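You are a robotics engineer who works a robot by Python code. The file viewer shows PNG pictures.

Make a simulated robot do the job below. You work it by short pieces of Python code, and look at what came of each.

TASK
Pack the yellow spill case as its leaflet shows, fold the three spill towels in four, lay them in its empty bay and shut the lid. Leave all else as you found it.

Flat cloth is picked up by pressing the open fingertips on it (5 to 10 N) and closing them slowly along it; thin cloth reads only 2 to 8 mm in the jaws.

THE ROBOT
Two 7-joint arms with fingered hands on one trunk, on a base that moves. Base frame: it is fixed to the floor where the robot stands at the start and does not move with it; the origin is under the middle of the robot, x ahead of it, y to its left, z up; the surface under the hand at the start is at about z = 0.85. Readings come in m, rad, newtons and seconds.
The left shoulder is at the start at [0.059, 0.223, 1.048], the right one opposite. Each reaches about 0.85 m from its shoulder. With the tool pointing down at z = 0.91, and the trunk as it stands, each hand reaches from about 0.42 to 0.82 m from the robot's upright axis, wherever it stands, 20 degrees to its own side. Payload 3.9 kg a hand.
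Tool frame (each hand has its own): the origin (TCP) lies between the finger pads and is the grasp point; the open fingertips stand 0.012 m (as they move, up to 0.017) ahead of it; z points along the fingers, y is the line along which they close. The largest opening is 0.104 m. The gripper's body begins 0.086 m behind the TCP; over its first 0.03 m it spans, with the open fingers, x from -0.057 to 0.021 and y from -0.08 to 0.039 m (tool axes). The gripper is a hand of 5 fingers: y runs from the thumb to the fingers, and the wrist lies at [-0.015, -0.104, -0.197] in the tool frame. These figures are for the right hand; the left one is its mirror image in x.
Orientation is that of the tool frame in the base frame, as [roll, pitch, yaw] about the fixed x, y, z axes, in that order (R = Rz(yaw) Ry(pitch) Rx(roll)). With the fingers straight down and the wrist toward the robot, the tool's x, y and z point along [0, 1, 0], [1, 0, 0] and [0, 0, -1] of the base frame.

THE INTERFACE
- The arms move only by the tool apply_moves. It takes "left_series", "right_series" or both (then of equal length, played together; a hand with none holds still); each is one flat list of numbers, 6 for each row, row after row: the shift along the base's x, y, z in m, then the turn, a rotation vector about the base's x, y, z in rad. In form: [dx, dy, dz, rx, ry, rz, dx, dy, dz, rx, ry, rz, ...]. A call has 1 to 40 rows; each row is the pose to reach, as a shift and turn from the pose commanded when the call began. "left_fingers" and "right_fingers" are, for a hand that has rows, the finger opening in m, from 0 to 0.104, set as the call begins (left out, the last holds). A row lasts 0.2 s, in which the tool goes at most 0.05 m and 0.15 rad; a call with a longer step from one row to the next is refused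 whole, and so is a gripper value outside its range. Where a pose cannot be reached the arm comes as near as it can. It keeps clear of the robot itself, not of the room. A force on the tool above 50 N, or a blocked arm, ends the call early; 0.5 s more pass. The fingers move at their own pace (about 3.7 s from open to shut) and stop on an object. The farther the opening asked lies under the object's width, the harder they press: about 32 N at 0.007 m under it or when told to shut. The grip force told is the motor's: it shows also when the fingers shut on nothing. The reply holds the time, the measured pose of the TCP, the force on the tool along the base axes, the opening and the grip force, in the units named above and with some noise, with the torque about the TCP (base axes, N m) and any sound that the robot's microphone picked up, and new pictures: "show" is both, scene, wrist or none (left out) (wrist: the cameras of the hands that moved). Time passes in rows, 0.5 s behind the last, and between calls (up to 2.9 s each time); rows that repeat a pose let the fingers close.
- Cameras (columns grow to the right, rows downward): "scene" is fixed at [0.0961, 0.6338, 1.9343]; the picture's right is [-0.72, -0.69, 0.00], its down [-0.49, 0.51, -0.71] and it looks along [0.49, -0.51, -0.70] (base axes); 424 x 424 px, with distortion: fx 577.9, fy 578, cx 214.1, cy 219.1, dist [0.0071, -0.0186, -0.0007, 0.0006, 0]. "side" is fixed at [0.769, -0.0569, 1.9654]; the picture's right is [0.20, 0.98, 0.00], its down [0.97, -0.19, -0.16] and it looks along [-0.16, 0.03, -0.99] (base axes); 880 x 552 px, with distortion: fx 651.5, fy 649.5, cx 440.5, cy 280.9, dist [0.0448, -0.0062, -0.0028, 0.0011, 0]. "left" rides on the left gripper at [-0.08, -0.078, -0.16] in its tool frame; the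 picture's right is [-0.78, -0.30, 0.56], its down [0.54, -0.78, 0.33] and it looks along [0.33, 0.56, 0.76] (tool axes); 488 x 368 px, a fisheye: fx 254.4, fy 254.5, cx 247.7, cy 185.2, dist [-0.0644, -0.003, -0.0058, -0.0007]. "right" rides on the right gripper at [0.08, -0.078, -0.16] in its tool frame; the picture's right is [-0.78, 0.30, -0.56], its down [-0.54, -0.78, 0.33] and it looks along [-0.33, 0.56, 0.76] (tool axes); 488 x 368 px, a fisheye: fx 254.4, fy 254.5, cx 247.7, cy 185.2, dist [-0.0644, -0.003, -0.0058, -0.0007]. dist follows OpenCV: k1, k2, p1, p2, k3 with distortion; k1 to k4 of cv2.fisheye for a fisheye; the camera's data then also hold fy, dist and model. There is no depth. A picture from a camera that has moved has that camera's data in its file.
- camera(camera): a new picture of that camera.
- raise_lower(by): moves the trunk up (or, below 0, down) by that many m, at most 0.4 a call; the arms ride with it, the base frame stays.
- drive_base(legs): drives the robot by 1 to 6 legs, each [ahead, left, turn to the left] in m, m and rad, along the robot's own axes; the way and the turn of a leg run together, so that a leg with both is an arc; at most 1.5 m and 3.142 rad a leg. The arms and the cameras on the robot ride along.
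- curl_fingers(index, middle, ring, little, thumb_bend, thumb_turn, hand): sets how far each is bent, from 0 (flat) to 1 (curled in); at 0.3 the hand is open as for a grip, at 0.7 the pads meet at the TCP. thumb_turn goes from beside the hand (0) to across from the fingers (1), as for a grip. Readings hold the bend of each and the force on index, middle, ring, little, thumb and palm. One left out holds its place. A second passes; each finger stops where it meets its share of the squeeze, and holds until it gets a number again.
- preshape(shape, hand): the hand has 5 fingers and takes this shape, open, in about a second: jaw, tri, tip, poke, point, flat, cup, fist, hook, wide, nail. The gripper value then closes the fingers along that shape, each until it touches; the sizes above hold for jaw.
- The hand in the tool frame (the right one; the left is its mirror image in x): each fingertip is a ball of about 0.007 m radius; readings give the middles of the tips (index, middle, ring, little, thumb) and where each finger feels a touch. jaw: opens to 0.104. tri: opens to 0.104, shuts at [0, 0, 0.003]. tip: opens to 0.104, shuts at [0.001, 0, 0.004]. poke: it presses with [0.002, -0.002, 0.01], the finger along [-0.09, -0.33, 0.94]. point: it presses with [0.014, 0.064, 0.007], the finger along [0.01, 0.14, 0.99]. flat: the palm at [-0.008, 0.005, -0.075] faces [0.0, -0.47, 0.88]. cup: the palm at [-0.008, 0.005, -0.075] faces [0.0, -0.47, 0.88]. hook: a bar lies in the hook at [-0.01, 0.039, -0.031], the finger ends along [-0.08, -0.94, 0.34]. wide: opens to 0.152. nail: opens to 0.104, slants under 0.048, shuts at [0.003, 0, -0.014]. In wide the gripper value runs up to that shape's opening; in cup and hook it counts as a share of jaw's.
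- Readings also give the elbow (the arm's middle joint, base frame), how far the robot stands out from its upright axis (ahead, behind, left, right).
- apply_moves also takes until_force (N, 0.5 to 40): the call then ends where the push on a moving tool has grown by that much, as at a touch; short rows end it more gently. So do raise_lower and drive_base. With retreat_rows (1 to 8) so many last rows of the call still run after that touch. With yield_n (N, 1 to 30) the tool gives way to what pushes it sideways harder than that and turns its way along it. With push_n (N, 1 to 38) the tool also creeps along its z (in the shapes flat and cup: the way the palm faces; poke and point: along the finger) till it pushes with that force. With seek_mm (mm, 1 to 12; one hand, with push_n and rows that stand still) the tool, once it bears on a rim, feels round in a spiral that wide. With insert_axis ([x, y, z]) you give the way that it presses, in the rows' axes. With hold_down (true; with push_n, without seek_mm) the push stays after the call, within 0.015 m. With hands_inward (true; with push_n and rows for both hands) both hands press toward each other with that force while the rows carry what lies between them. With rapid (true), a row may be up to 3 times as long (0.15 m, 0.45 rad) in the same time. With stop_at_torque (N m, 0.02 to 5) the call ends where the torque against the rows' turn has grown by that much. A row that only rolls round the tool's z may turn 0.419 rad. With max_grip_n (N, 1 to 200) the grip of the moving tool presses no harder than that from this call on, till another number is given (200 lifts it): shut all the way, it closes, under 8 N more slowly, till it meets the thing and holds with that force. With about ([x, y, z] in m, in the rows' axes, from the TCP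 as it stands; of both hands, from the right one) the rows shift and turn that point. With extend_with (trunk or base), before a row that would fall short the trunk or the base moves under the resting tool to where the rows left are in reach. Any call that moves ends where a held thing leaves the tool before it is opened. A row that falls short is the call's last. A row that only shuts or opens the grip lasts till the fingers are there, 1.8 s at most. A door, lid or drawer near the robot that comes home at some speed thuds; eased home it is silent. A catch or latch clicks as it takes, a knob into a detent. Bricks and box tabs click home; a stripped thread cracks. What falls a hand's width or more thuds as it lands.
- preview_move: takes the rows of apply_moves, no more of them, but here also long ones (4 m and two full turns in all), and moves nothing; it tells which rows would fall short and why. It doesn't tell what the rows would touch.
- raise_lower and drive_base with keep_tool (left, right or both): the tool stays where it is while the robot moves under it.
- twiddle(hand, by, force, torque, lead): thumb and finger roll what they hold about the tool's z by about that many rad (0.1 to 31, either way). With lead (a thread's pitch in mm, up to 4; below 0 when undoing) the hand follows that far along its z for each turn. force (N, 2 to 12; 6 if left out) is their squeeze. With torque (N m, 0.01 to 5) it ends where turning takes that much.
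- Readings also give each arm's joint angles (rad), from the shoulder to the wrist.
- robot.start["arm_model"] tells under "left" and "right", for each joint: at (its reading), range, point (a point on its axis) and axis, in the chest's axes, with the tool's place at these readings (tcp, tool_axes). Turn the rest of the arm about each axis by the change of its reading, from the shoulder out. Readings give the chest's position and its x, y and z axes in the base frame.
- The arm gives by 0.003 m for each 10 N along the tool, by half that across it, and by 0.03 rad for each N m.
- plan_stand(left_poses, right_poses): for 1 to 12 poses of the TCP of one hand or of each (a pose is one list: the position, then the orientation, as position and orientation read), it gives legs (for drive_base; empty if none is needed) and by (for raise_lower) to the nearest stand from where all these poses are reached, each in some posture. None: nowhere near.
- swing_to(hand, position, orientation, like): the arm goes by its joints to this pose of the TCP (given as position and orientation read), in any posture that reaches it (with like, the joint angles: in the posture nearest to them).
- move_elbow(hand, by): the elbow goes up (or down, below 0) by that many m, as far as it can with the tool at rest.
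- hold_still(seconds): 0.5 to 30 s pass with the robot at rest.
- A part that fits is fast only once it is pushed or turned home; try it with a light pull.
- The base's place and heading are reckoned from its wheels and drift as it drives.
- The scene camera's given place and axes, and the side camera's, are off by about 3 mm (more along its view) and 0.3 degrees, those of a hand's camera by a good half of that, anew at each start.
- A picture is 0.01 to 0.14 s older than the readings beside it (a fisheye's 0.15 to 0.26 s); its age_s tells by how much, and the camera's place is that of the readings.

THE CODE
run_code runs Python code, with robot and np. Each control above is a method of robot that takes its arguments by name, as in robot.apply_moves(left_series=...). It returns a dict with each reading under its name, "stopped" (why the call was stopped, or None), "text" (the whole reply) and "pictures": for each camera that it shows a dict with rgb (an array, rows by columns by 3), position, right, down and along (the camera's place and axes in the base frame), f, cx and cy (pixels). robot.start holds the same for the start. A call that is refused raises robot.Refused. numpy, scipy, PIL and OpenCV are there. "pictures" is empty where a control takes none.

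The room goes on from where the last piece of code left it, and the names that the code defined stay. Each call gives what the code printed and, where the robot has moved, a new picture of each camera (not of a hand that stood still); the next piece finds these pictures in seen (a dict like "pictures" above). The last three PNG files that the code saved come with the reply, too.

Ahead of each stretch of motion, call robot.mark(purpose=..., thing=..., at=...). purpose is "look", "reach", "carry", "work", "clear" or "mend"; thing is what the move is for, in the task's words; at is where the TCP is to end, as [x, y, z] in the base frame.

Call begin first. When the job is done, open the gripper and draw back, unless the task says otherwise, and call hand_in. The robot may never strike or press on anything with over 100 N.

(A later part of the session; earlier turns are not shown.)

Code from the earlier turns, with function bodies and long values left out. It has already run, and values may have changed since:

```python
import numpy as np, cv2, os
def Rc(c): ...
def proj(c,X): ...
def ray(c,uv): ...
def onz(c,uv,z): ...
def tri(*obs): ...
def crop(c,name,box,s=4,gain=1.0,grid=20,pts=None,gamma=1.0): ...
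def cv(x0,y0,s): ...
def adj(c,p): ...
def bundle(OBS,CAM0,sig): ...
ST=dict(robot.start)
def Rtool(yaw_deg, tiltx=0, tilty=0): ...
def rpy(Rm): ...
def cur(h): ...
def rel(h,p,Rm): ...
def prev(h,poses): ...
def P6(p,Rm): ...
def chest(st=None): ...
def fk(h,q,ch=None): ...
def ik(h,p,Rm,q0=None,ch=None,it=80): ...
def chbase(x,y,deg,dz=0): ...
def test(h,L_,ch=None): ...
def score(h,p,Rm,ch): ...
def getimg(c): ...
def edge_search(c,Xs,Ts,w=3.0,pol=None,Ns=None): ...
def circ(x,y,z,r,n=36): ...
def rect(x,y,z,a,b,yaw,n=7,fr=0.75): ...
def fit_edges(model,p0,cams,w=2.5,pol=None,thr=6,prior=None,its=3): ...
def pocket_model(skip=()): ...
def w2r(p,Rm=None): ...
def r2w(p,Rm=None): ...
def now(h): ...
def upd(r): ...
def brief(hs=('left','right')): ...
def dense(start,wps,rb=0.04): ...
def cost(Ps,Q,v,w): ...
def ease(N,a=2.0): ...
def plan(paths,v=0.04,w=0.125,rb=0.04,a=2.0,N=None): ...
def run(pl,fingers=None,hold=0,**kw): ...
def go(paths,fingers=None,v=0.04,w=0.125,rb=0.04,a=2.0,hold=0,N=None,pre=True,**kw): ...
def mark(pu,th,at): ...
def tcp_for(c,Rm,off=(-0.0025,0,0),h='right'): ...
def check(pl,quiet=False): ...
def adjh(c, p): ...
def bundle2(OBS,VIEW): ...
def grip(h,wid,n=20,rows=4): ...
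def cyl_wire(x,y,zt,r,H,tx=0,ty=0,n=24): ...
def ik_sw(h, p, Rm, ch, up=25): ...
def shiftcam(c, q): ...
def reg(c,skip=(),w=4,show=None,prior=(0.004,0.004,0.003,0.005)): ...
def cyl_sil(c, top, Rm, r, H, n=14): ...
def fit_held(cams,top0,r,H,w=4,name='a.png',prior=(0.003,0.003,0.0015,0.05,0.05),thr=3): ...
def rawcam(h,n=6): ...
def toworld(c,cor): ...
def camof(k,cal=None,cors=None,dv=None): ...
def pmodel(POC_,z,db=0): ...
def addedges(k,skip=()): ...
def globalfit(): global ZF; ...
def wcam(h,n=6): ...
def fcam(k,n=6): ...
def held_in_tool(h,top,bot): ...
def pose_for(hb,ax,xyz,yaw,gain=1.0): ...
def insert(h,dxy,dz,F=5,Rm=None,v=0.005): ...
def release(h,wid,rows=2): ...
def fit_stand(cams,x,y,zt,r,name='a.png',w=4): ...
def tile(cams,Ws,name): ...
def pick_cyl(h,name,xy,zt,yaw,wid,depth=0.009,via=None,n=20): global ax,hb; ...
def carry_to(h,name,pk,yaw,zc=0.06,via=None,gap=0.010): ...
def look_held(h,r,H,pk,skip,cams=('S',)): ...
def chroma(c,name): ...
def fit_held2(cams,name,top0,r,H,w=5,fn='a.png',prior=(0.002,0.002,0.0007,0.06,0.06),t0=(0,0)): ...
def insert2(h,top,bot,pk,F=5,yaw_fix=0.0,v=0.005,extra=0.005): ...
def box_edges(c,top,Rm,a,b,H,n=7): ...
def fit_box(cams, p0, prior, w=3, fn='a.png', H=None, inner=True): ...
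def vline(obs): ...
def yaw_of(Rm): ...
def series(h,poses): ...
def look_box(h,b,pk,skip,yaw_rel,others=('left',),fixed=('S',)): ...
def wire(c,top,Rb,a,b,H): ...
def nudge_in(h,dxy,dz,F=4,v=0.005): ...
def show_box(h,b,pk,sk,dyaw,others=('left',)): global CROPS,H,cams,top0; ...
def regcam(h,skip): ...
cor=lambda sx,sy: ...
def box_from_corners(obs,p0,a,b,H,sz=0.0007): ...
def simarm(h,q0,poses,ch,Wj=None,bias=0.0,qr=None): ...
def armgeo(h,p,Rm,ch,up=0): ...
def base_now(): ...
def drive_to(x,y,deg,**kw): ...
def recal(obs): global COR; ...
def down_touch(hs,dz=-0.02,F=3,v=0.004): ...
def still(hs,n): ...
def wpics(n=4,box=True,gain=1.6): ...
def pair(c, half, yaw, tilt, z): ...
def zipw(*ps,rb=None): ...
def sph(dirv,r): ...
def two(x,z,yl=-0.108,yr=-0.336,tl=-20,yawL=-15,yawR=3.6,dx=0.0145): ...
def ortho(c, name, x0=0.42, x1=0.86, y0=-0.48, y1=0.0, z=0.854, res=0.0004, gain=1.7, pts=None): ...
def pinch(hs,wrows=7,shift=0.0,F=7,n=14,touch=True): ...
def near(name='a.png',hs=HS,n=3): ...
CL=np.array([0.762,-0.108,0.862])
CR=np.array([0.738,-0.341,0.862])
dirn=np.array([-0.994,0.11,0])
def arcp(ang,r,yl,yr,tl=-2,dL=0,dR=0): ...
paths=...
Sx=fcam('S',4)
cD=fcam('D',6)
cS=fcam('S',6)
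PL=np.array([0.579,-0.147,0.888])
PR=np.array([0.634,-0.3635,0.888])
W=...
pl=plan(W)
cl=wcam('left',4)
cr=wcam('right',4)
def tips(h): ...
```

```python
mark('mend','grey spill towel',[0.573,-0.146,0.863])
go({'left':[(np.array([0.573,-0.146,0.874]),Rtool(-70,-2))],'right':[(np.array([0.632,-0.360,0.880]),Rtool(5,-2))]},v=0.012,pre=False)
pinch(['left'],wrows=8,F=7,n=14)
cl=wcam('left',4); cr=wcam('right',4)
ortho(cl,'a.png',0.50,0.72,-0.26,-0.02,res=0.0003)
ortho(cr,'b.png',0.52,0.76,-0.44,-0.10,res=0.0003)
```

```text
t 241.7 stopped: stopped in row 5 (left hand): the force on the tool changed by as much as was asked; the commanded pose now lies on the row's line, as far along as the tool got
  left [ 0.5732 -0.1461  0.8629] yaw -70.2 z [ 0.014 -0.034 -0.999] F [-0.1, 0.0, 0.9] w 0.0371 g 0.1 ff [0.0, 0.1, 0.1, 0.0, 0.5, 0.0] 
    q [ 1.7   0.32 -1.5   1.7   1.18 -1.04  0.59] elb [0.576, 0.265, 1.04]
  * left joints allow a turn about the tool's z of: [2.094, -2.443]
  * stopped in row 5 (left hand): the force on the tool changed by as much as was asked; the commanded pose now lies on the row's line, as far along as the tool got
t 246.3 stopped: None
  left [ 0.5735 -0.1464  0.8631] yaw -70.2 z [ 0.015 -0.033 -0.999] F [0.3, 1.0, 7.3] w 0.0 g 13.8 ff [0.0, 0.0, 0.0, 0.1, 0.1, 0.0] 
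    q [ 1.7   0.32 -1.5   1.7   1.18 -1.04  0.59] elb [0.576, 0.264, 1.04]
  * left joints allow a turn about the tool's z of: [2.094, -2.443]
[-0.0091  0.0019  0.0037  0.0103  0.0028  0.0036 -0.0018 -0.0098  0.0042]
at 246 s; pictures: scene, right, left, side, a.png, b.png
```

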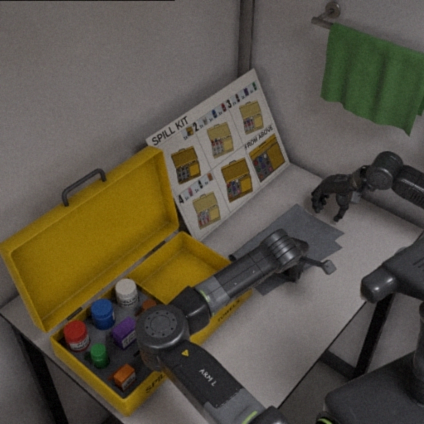

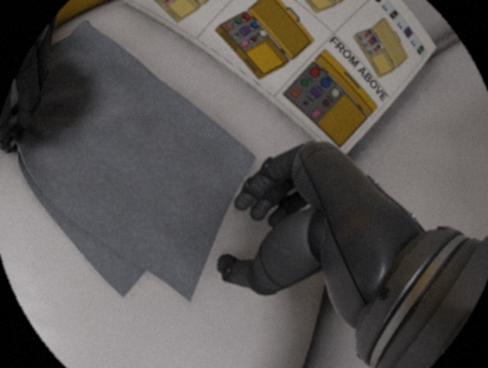

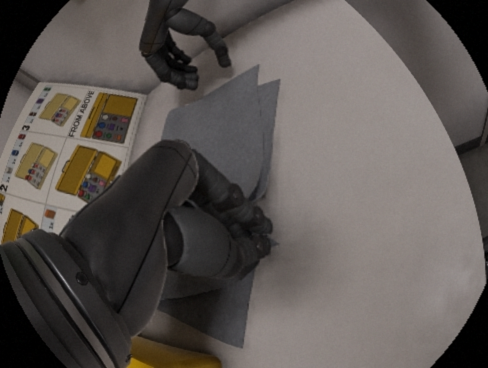

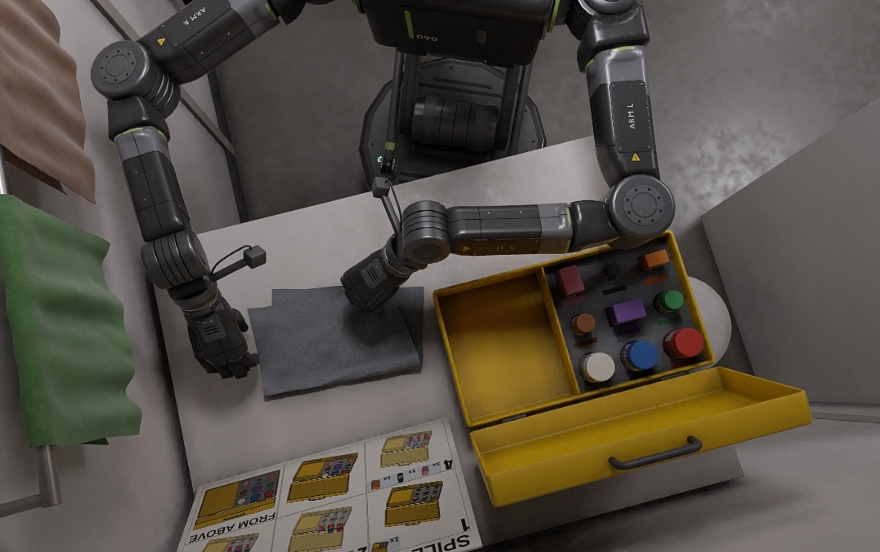

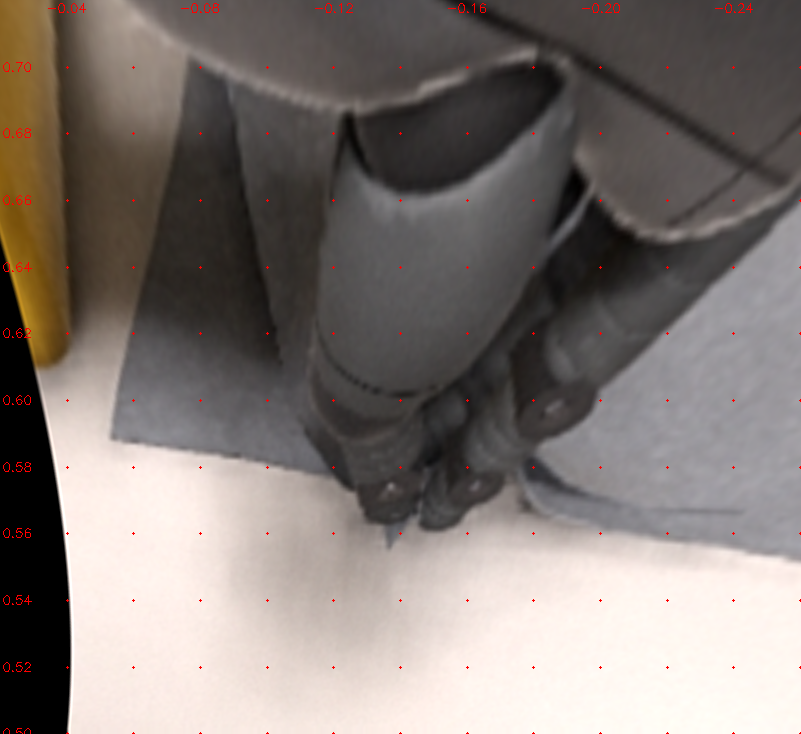

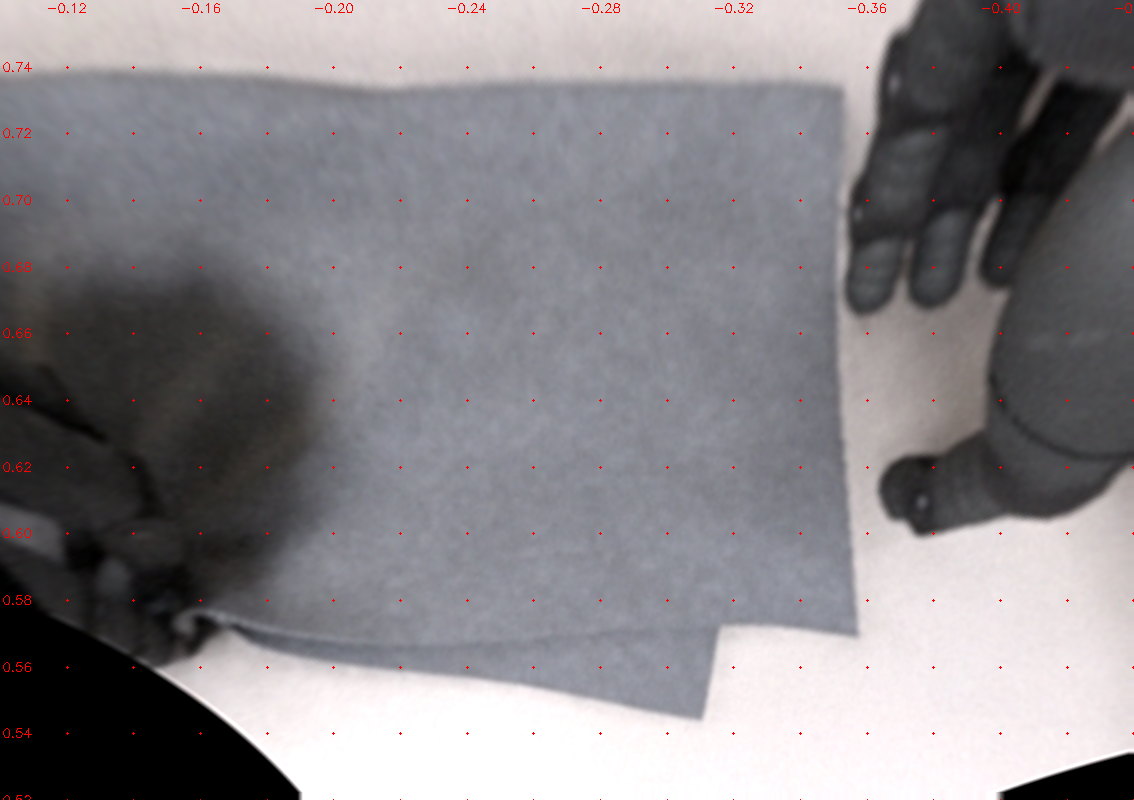

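```python
mark('mend','grey spill towel',[0.585,-0.146,0.895])
go({'left':[(np.array([0.583,-0.146,0.895]),Rtool(-70,-2))],'right':[(np.array([0.602,-0.339,0.880]),Rtool(2,-2))]},v=0.012,pre=False)
brief()
cl=wcam('left',5); cr=wcam('right',5)
crop(cl,'a.png',(170,170,330,360),5,1.8,0)
crop(cr,'b.png',(0,80,260,330),4,1.8,0)
ortho(cr,'c.png',0.52,0.76,-0.44,-0.10,res=0.0003)
```

```text
t 248.1 stopped: None
  left [ 0.5828 -0.1455  0.8918] yaw -70.2 z [ 0.014 -0.032 -0.999] F [-1.1, -0.5, 0.1] w 0.0 g 14.3 ff [0.0, 0.0, 0.0, 0.0, 0.1, 0.0] 
    q [ 1.74  0.32 -1.46  1.66  1.25 -1.08  0.54] elb [0.576, 0.265, 1.053]
  right [ 0.6025 -0.3395  0.8795] yaw 2.2 z [ 0.032  0.001 -1.   ] F [0.3, -0.2, -0.2] w 0.0386 g 0.1 ff [0.0, 0.0, 0.0, 0.1, 0.1, 0.0] 
    q [ 1.58  0.94 -1.28  1.63  1.29 -1.09  0.31] elb [0.198, -0.43, 1.025]
  * left joints allow a turn about the tool's z of: [1.92, -2.443]
  * right joints allow a turn about the tool's z of: [2.793, -1.745]
at 250 s; pictures: scene, right, left, side, a.png, b.png, c.png
```

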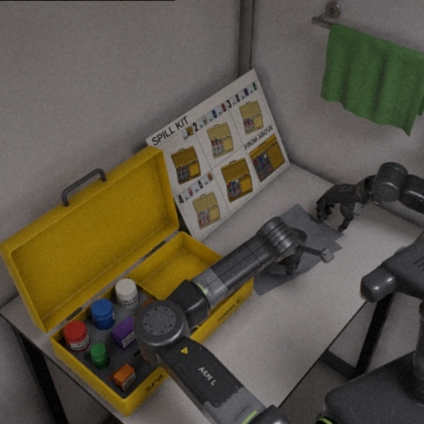

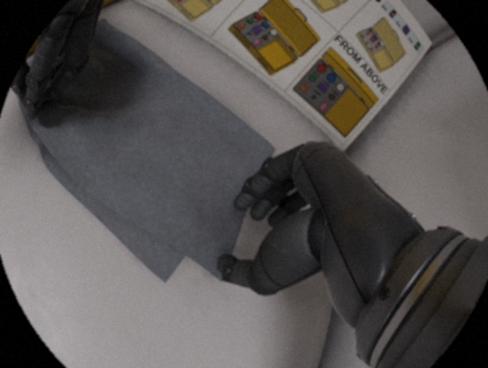

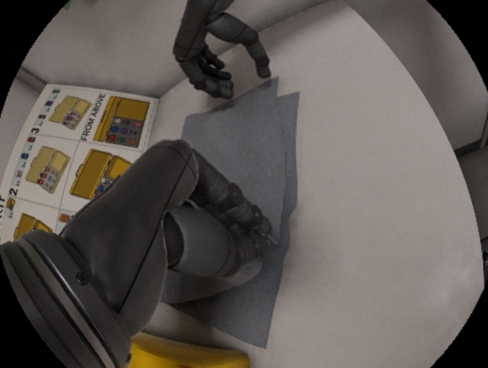

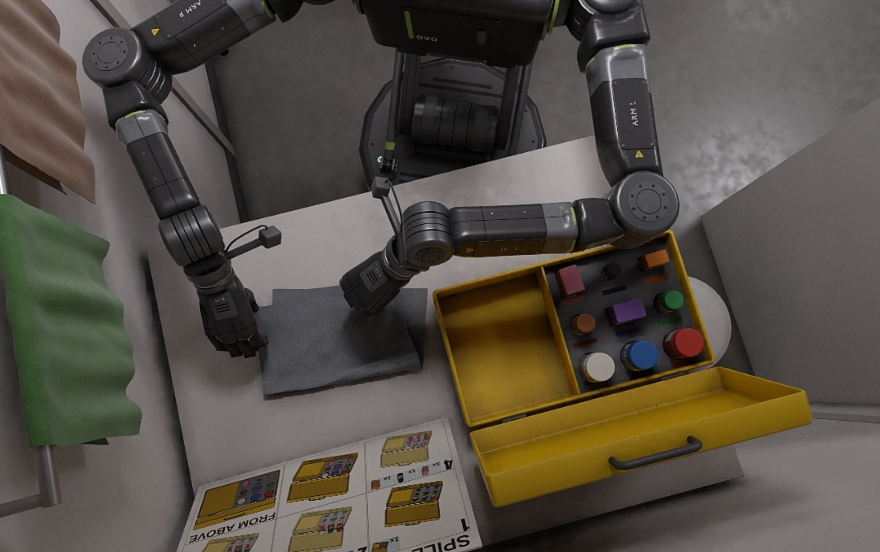

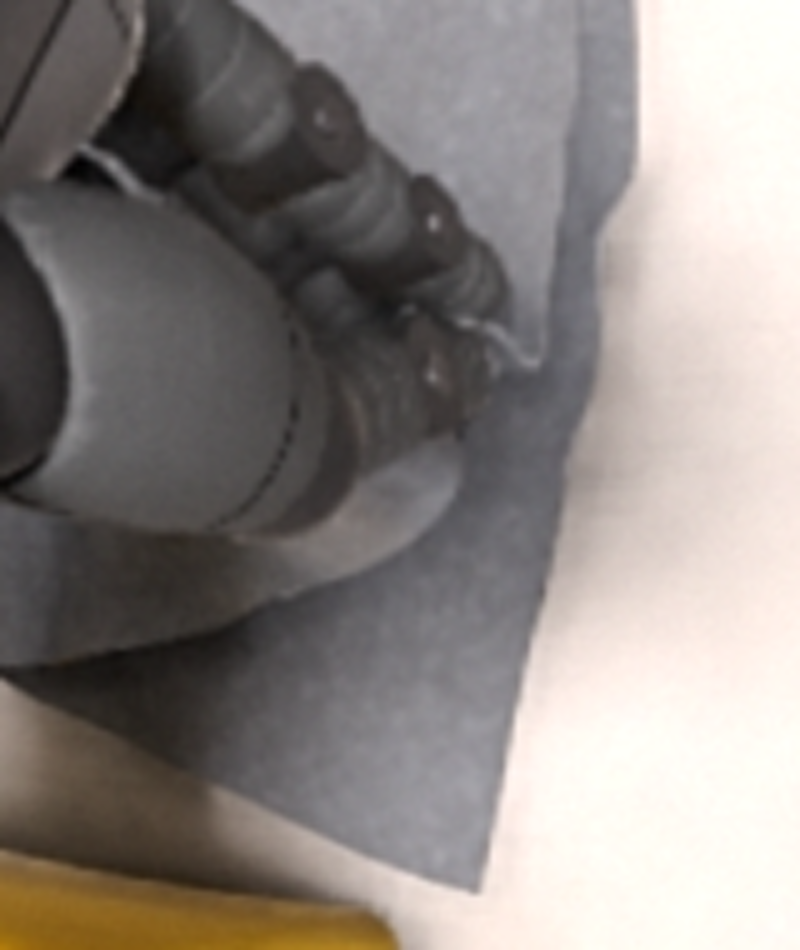

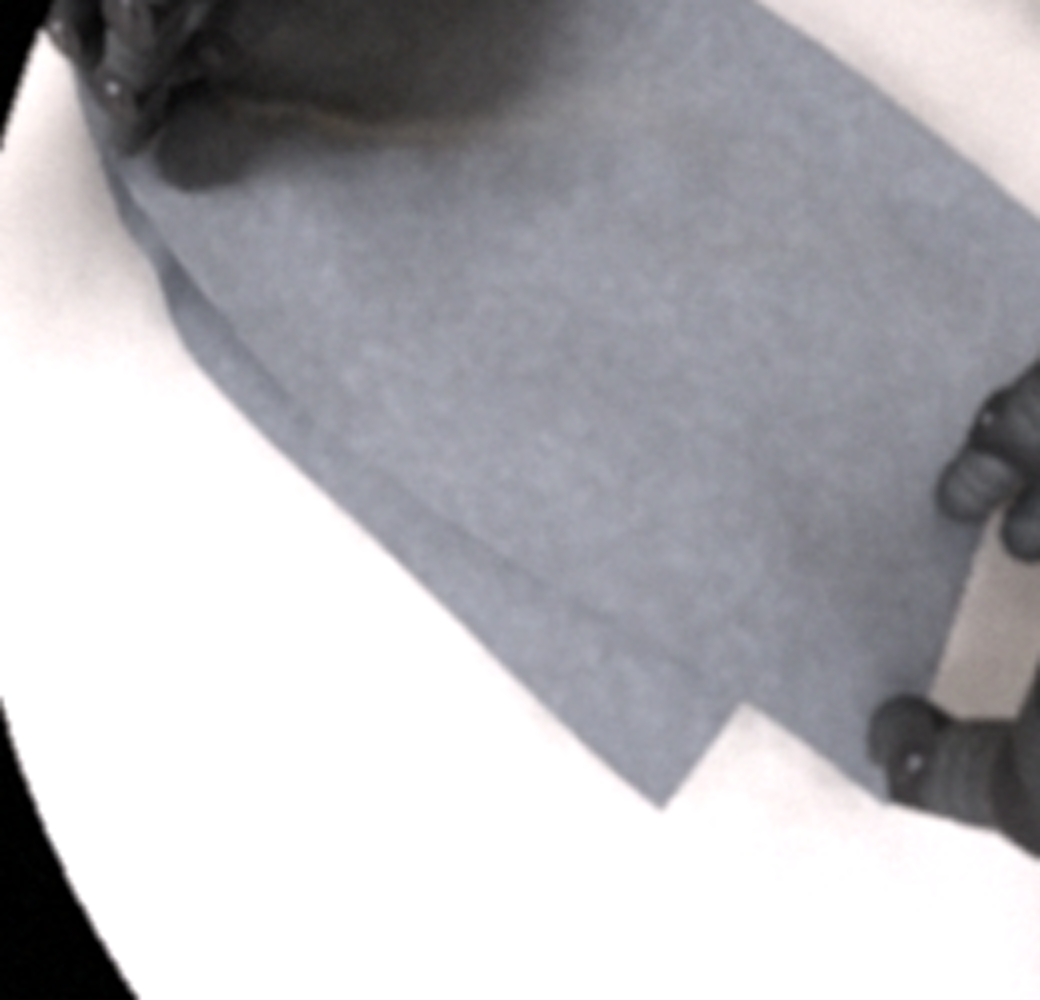

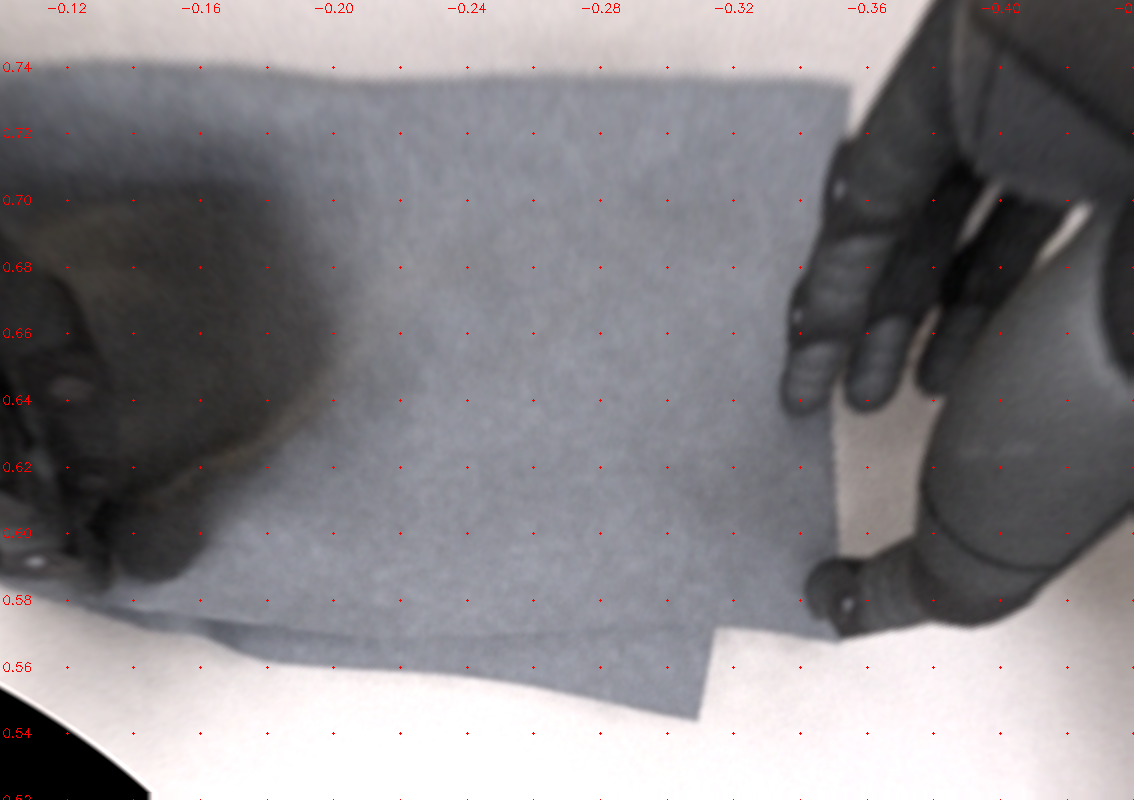

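```python
mark('mend','grey spill towel',[0.602,-0.337,0.863])
go({'right':[(np.array([0.6025,-0.337,0.873]),Rtool(2,-2))]},v=0.012,pre=False)
pinch(['right'],wrows=8,F=7,n=14)
mark('mend','grey spill towel',[0.62,-0.33,0.92])
go({'left':[(np.array([0.606,-0.142,0.935]),Rtool(-70,-2))],'right':[(np.array([0.617,-0.331,0.92]),Rtool(2,-2))]},v=0.016,pre=False)
brief()
cl=wcam('left',5); cr=wcam('right',5)
ortho(cl,'a.png',0.50,0.78,-0.38,-0.0,res=0.0004)
ortho(cr,'b.png',0.50,0.78,-0.40,-0.04,res=0.0004)
near('c.png')
```

```text
t 251.8 stopped: stopped in row 4 (right hand): the force on the tool changed by as much as was asked; the commanded pose now lies on the row's line, as far along as the tool got
  right [ 0.6025 -0.3371  0.8636] yaw 1.6 z [ 0.035 -0.004 -0.999] F [0.1, -0.4, 0.2] w 0.0386 g 0.0 ff [0.0, 0.1, 0.0, 0.1, 0.0, 0.1] 
    q [ 1.55  0.94 -1.28  1.64  1.25 -1.07  0.34] elb [0.197, -0.43, 1.018]
  * right joints allow a turn about the tool's z of: [2.967, -1.745]
  * stopped in row 4 (right hand): the force on the tool changed by as much as was asked; the commanded pose now lies on the row's line, as far along as the tool got
t 256.6 stopped: None
  right [ 0.6029 -0.3373  0.863 ] yaw 1.6 z [ 0.041 -0.004 -0.999] F [-1.0, -0.5, 6.8] w 0.0 g 13.8 ff [0.0, 0.0, 0.1, 0.0, 0.1, 0.0] 
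    q [ 1.55  0.94 -1.28  1.64  1.25 -1.06  0.34] elb [0.197, -0.43, 1.017]
  * right joints allow a turn about the tool's z of: [2.967, -1.745]
[ 0.008   0.0043  0.0051 -0.0114  0.0029  0.0048 -0.0004 -0.0068  0.0024]
t 258.3 stopped: None
  left [ 0.6061 -0.1423  0.9352] yaw -70.3 z [ 0.014 -0.032 -0.999] F [-0.2, -0.3, -0.3] w 0.0 g 13.7 ff [0.1, 0.0, 0.1, 0.1, 0.1, 0.0] 
    q [ 1.79  0.32 -1.4   1.58  1.35 -1.13  0.43] elb [0.575, 0.265, 1.072]
  right [ 0.6169 -0.331   0.9153] yaw 2.1 z [ 0.031  0.005 -0.999] F [0.1, -0.3, -0.4] w 0.0 g 14.7 ff [0.0, 0.0, 0.1, 0.1, 0.0, 0.0] 
    q [ 1.64  0.87 -1.23  1.57  1.31 -1.18  0.3 ] elb [0.218, -0.423, 1.035]
  * left joints allow a turn about the tool's z of: [1.571, -2.269]
  * right joints allow a turn about the tool's z of: [2.618, -1.571]
at 258 s; pictures: scene, right, left, side, a.png, b.png, c.png
```

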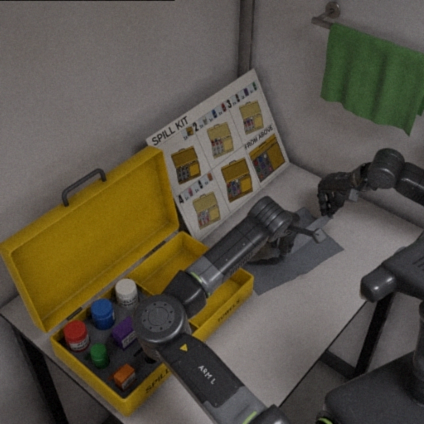

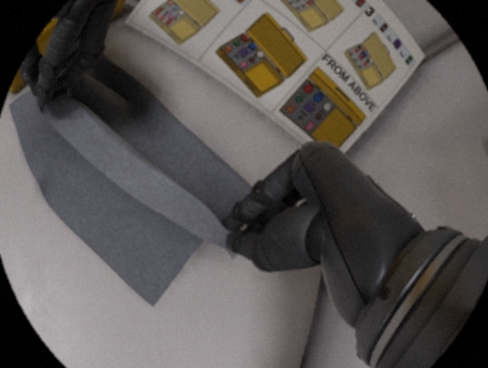

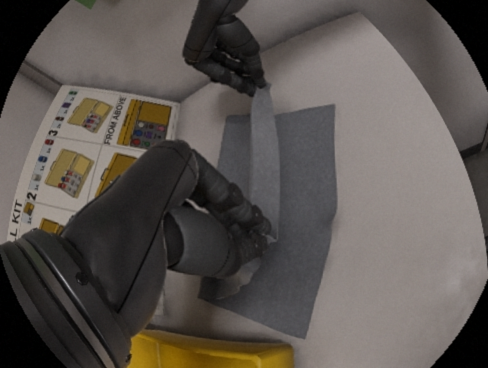

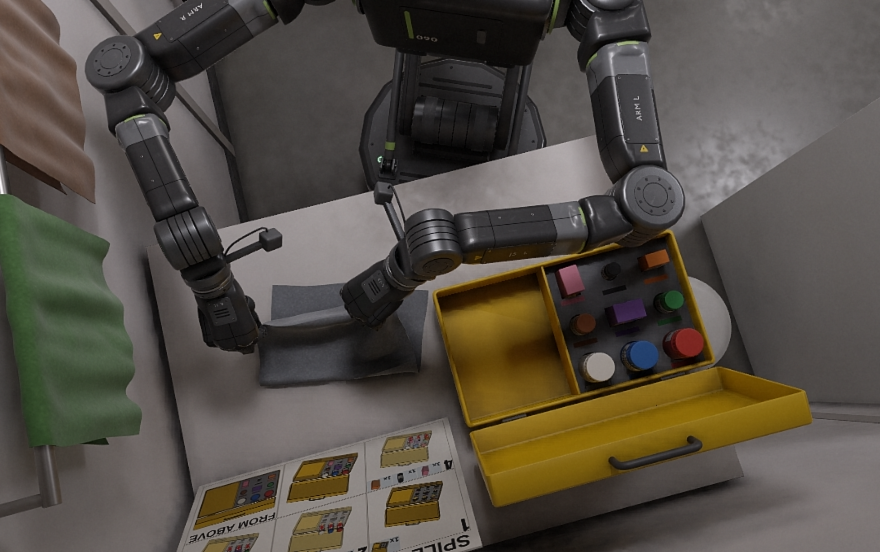

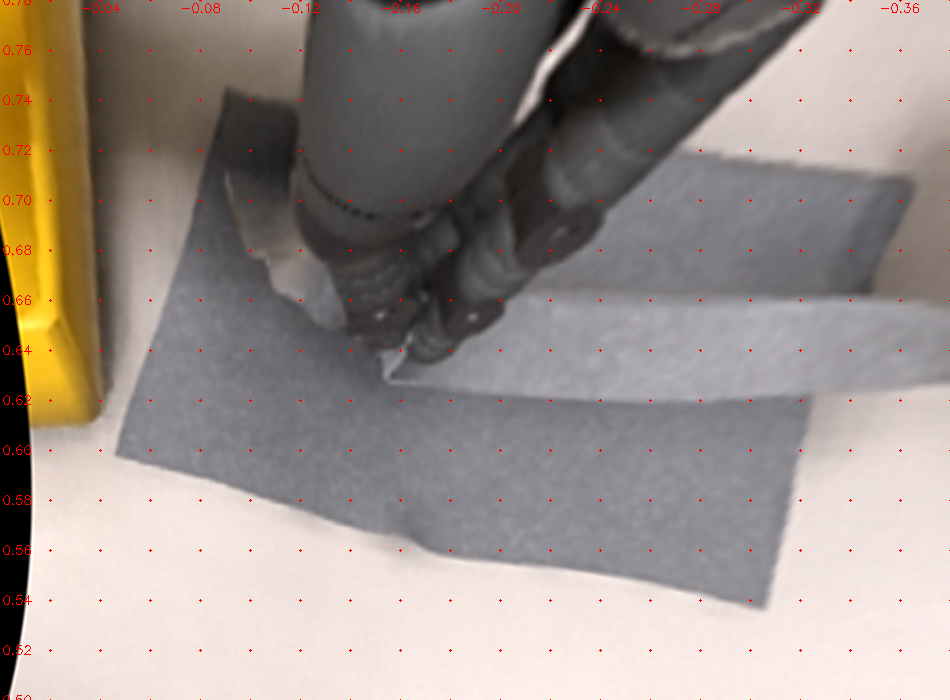

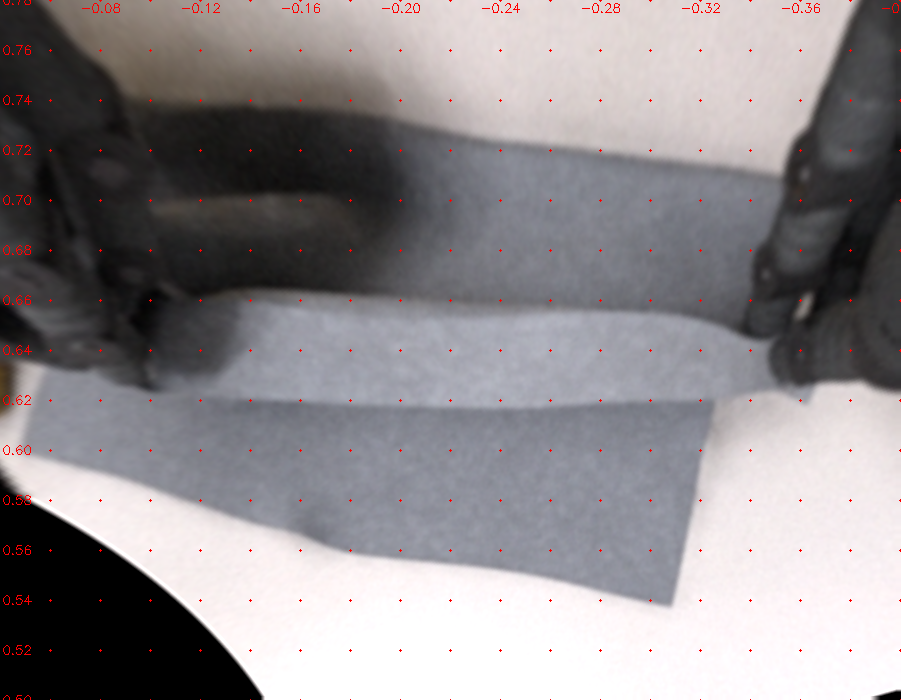

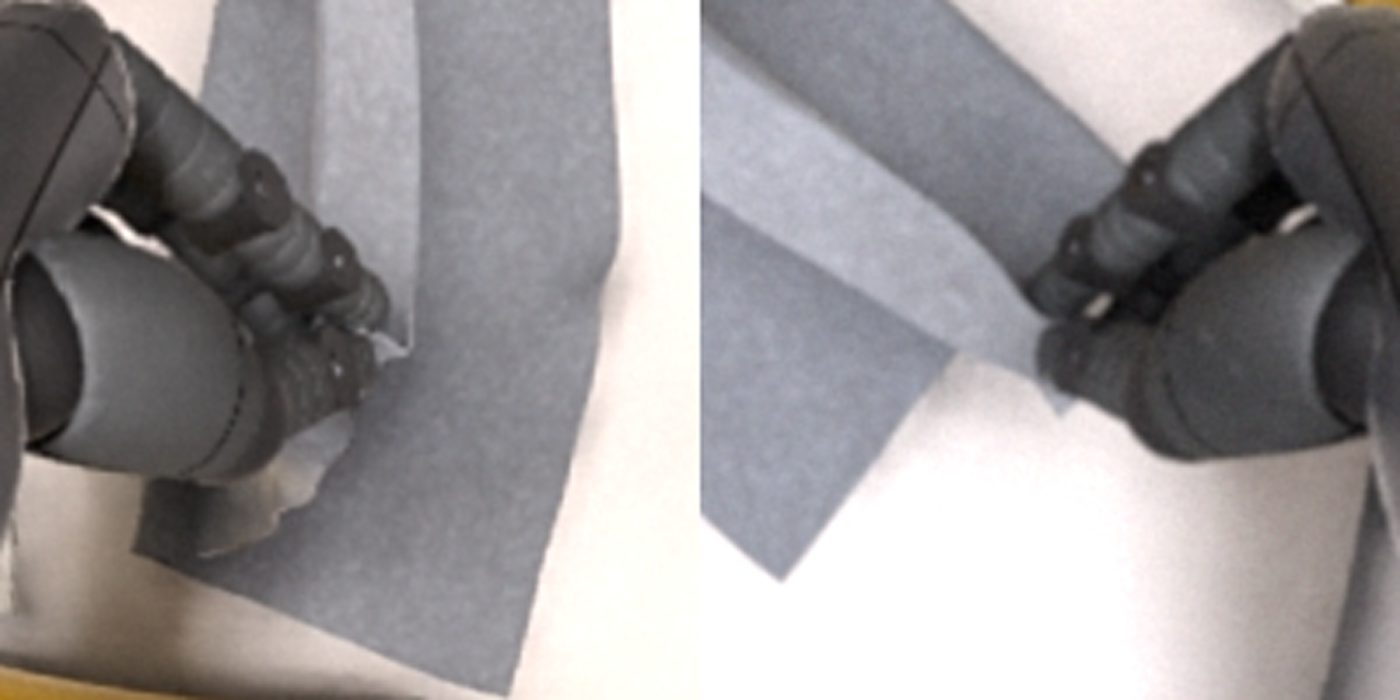

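```python
BL=np.array([0.598,-0.046,0]); BR=np.array([0.537,-0.307,0])
u=(BR-BL)/np.linalg.norm(BR-BL); n=np.array([-u[1],u[0],0]); print(u,n)
cL=BL+0.055*u+0.168*n+[0,0,0.866]; cR=BR-0.017*u+0.168*n+[0,0,0.866]
def arc2(a,rl,rr,yl,yr,tl=-2):
    a=np.radians(a); v=-np.cos(a)*n+np.sin(a)*np.array([0,0,1])
    return {'left':(cL+rl*v,Rtool(yl,tl)),'right':(cR+rr*v,Rtool(yr,tl))}
top=arc2(80,0.150,0.108,-92,-12,-2)
print(top['left'][0],top['right'][0],np.linalg.norm(top['left'][0]-top['right'][0]))
mid={'left':(np.array([0.655,-0.135,0.985]),Rtool(-80,-2)),'right':(np.array([0.645,-0.325,0.955]),Rtool(-5,-2))}
pl=plan(zipw(mid,top),v=0.02); print(check(pl))
mark('work','grey spill towel',top['left'][0])
run(pl); brief()
cl=wcam('left',5); cr=wcam('right',5)
ortho(cl,'a.png',0.50,0.80,-0.38,-0.0,res=0.0004)
ortho(cr,'b.png',0.50,0.80,-0.40,-0.02,res=0.0004)
```

```text
[-0.2276 -0.9738  0.    ] [ 0.9738 -0.2276  0.    ]
[ 0.7237 -0.1319  1.0137] [ 0.6862 -0.3244  0.9724] 0.20048232960050602
preview 10 rows: ['every row is in reach']
True
t 260.9 stopped: None
  left [ 0.7241 -0.132   1.0134] yaw -91.9 z [-0.001 -0.035 -0.999] F [-0.3, -0.5, -0.3] w 0.0 g 14.1 ff [0.0, 0.0, 0.0, 0.0, 0.1, 0.1] 
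    q [ 1.88  0.1  -1.18  0.71  1.74 -1.38 -0.62] elb [0.557, 0.197, 1.104]
  right [ 0.6863 -0.3236  0.972 ] yaw -12.1 z [ 0.034 -0.004 -0.999] F [0.2, -0.1, -0.1] w 0.0 g 13.5 ff [0.0, 0.0, 0.0, 0.0, 0.1, 0.0] 
    q [ 1.79  0.62 -1.27  1.29  1.19 -1.3   0.51] elb [0.29, -0.382, 1.072]
  * left joints allow a turn about the tool's z of: [0.175, -2.094]
  * right joints allow a turn about the tool's z of: [1.745, -1.222]
at 261 s; pictures: scene, right, left, side, a.png, b.png
```

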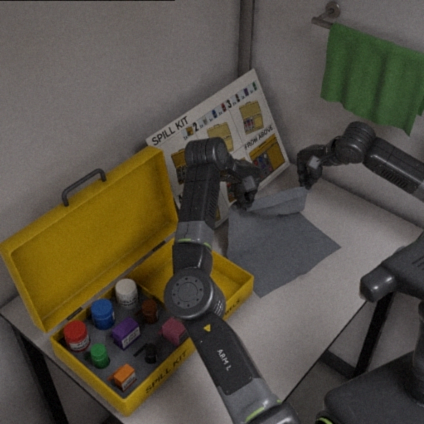

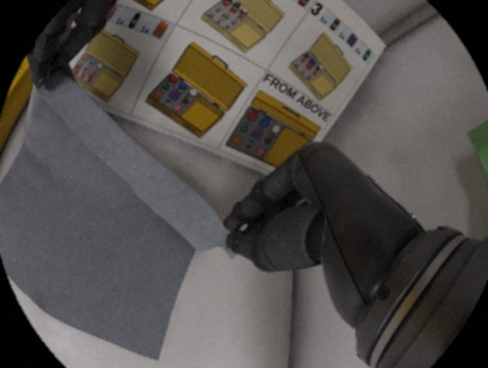

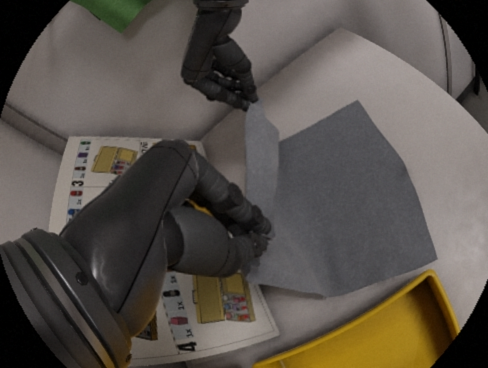

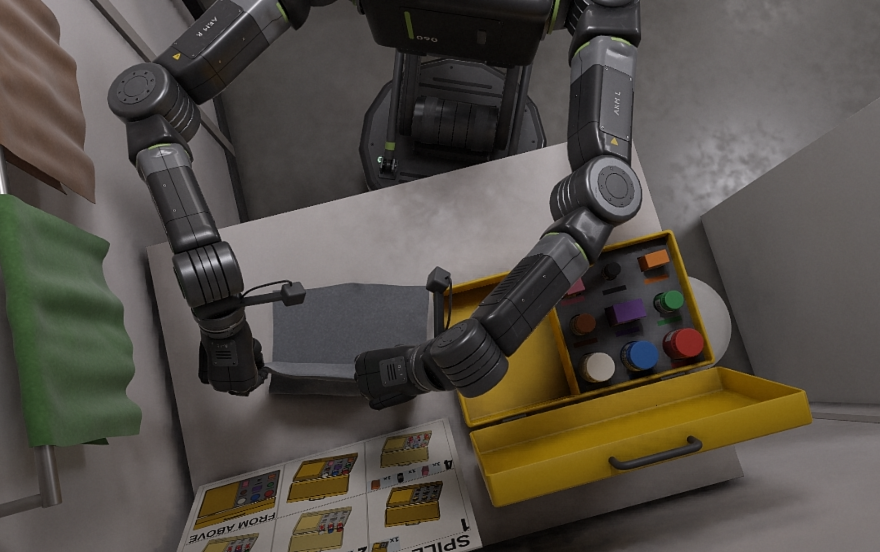

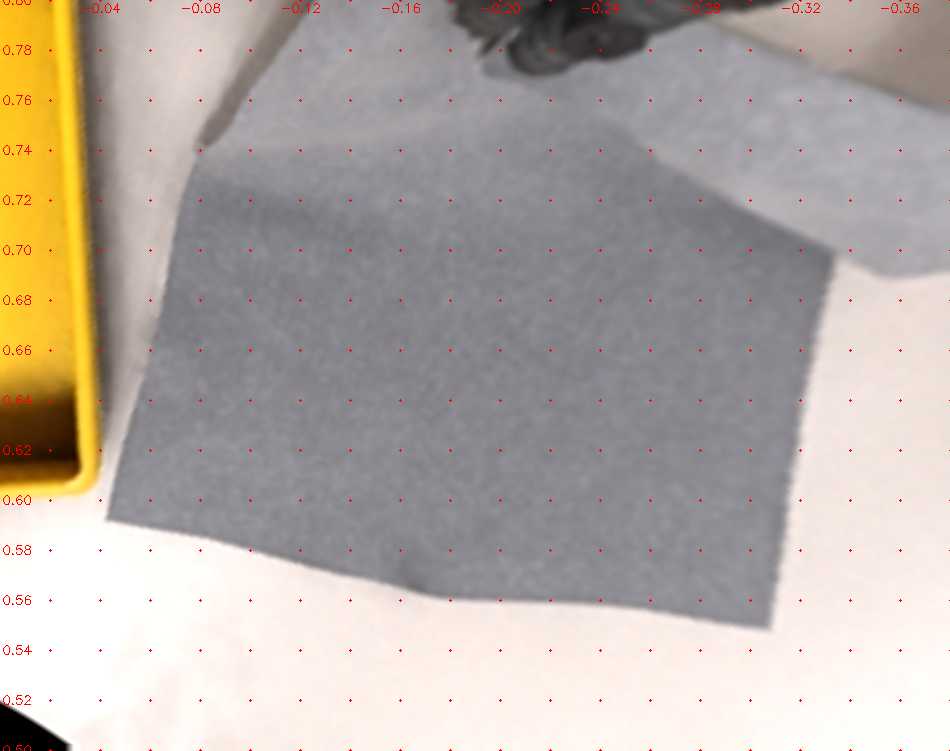

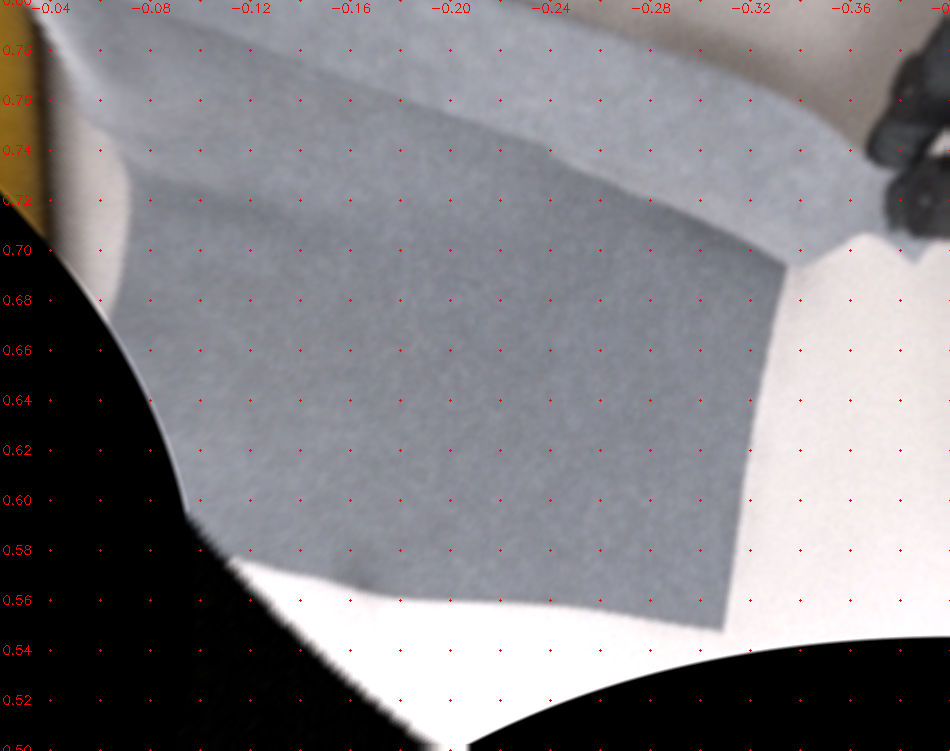

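```python
BL=np.array([0.592,-0.043,0]); BR=np.array([0.548,-0.309,0])
u=(BR-BL)/np.linalg.norm(BR-BL); n=np.array([-u[1],u[0],0])
cL=BL+0.056*u+0.168*n+[0,0,0.866]; cR=BR-0.015*u+0.168*n+[0,0,0.866]
W=zipw(arc2(58,0.146,0.110,-94,-10),arc2(35,0.146,0.114,-95,-10),arc2(15,0.148,0.12,-96,-10),arc2(2.5,0.151,0.125,-96,-10))
for h in W: print([w[0] for w in W[h]])
pl=plan(W,v=0.018); print(check(pl))
mark('work','grey spill towel',W['left'][-1][0])
run(pl); brief()
cl=wcam('left',5); cr=wcam('right',5)
ortho(cl,'a.png',0.50,0.80,-0.38,-0.0,res=0.0004)
ortho(cr,'b.png',0.50,0.80,-0.40,-0.02,res=0.0004)
ortho(fcam('D',4),'c.png',0.50,0.80,-0.40,-0.0,res=0.0004)
```

```text
[array([ 0.6723, -0.113 ,  0.9898]), array([ 0.6306, -0.1061,  0.9497]), array([ 0.6076, -0.1023,  0.9043]), array([ 0.5998, -0.101 ,  0.8726])]
[array([ 0.6587, -0.3121,  0.9593]), array([ 0.6241, -0.3064,  0.9314]), array([ 0.6018, -0.3027,  0.8971]), array([ 0.593 , -0.3012,  0.8715])]
preview 14 rows: ['every row is in reach']
True
t 264.2 stopped: None
  left [ 0.5999 -0.1005  0.8724] yaw -95.9 z [-0.009 -0.04  -0.999] F [-0.2, -0.4, 0.2] w 0.0 g 13.9 ff [0.0, 0.1, 0.0, 0.0, 0.1, 0.0] 
    q [ 1.59  0.43 -1.31  1.57  1.59 -1.1  -0.23] elb [0.575, 0.303, 1.011]
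  right [ 0.5923 -0.3014  0.8718] yaw -9.8 z [ 0.035 -0.002 -0.999] F [-0.1, -0.3, -0.1] w 0.0 g 13.5 ff [0.1, 0.0, 0.1, 0.0, 0.0, 0.1] 
    q [ 1.59  0.92 -1.32  1.8   1.07 -1.2   0.74] elb [0.206, -0.428, 1.023]
  * left joints allow a turn about the tool's z of: [1.745, -3.491]
  * right joints allow a turn about the tool's z of: [2.793, -2.269]
at 264 s; pictures: scene, right, left, side, a.png, b.png, c.png
```

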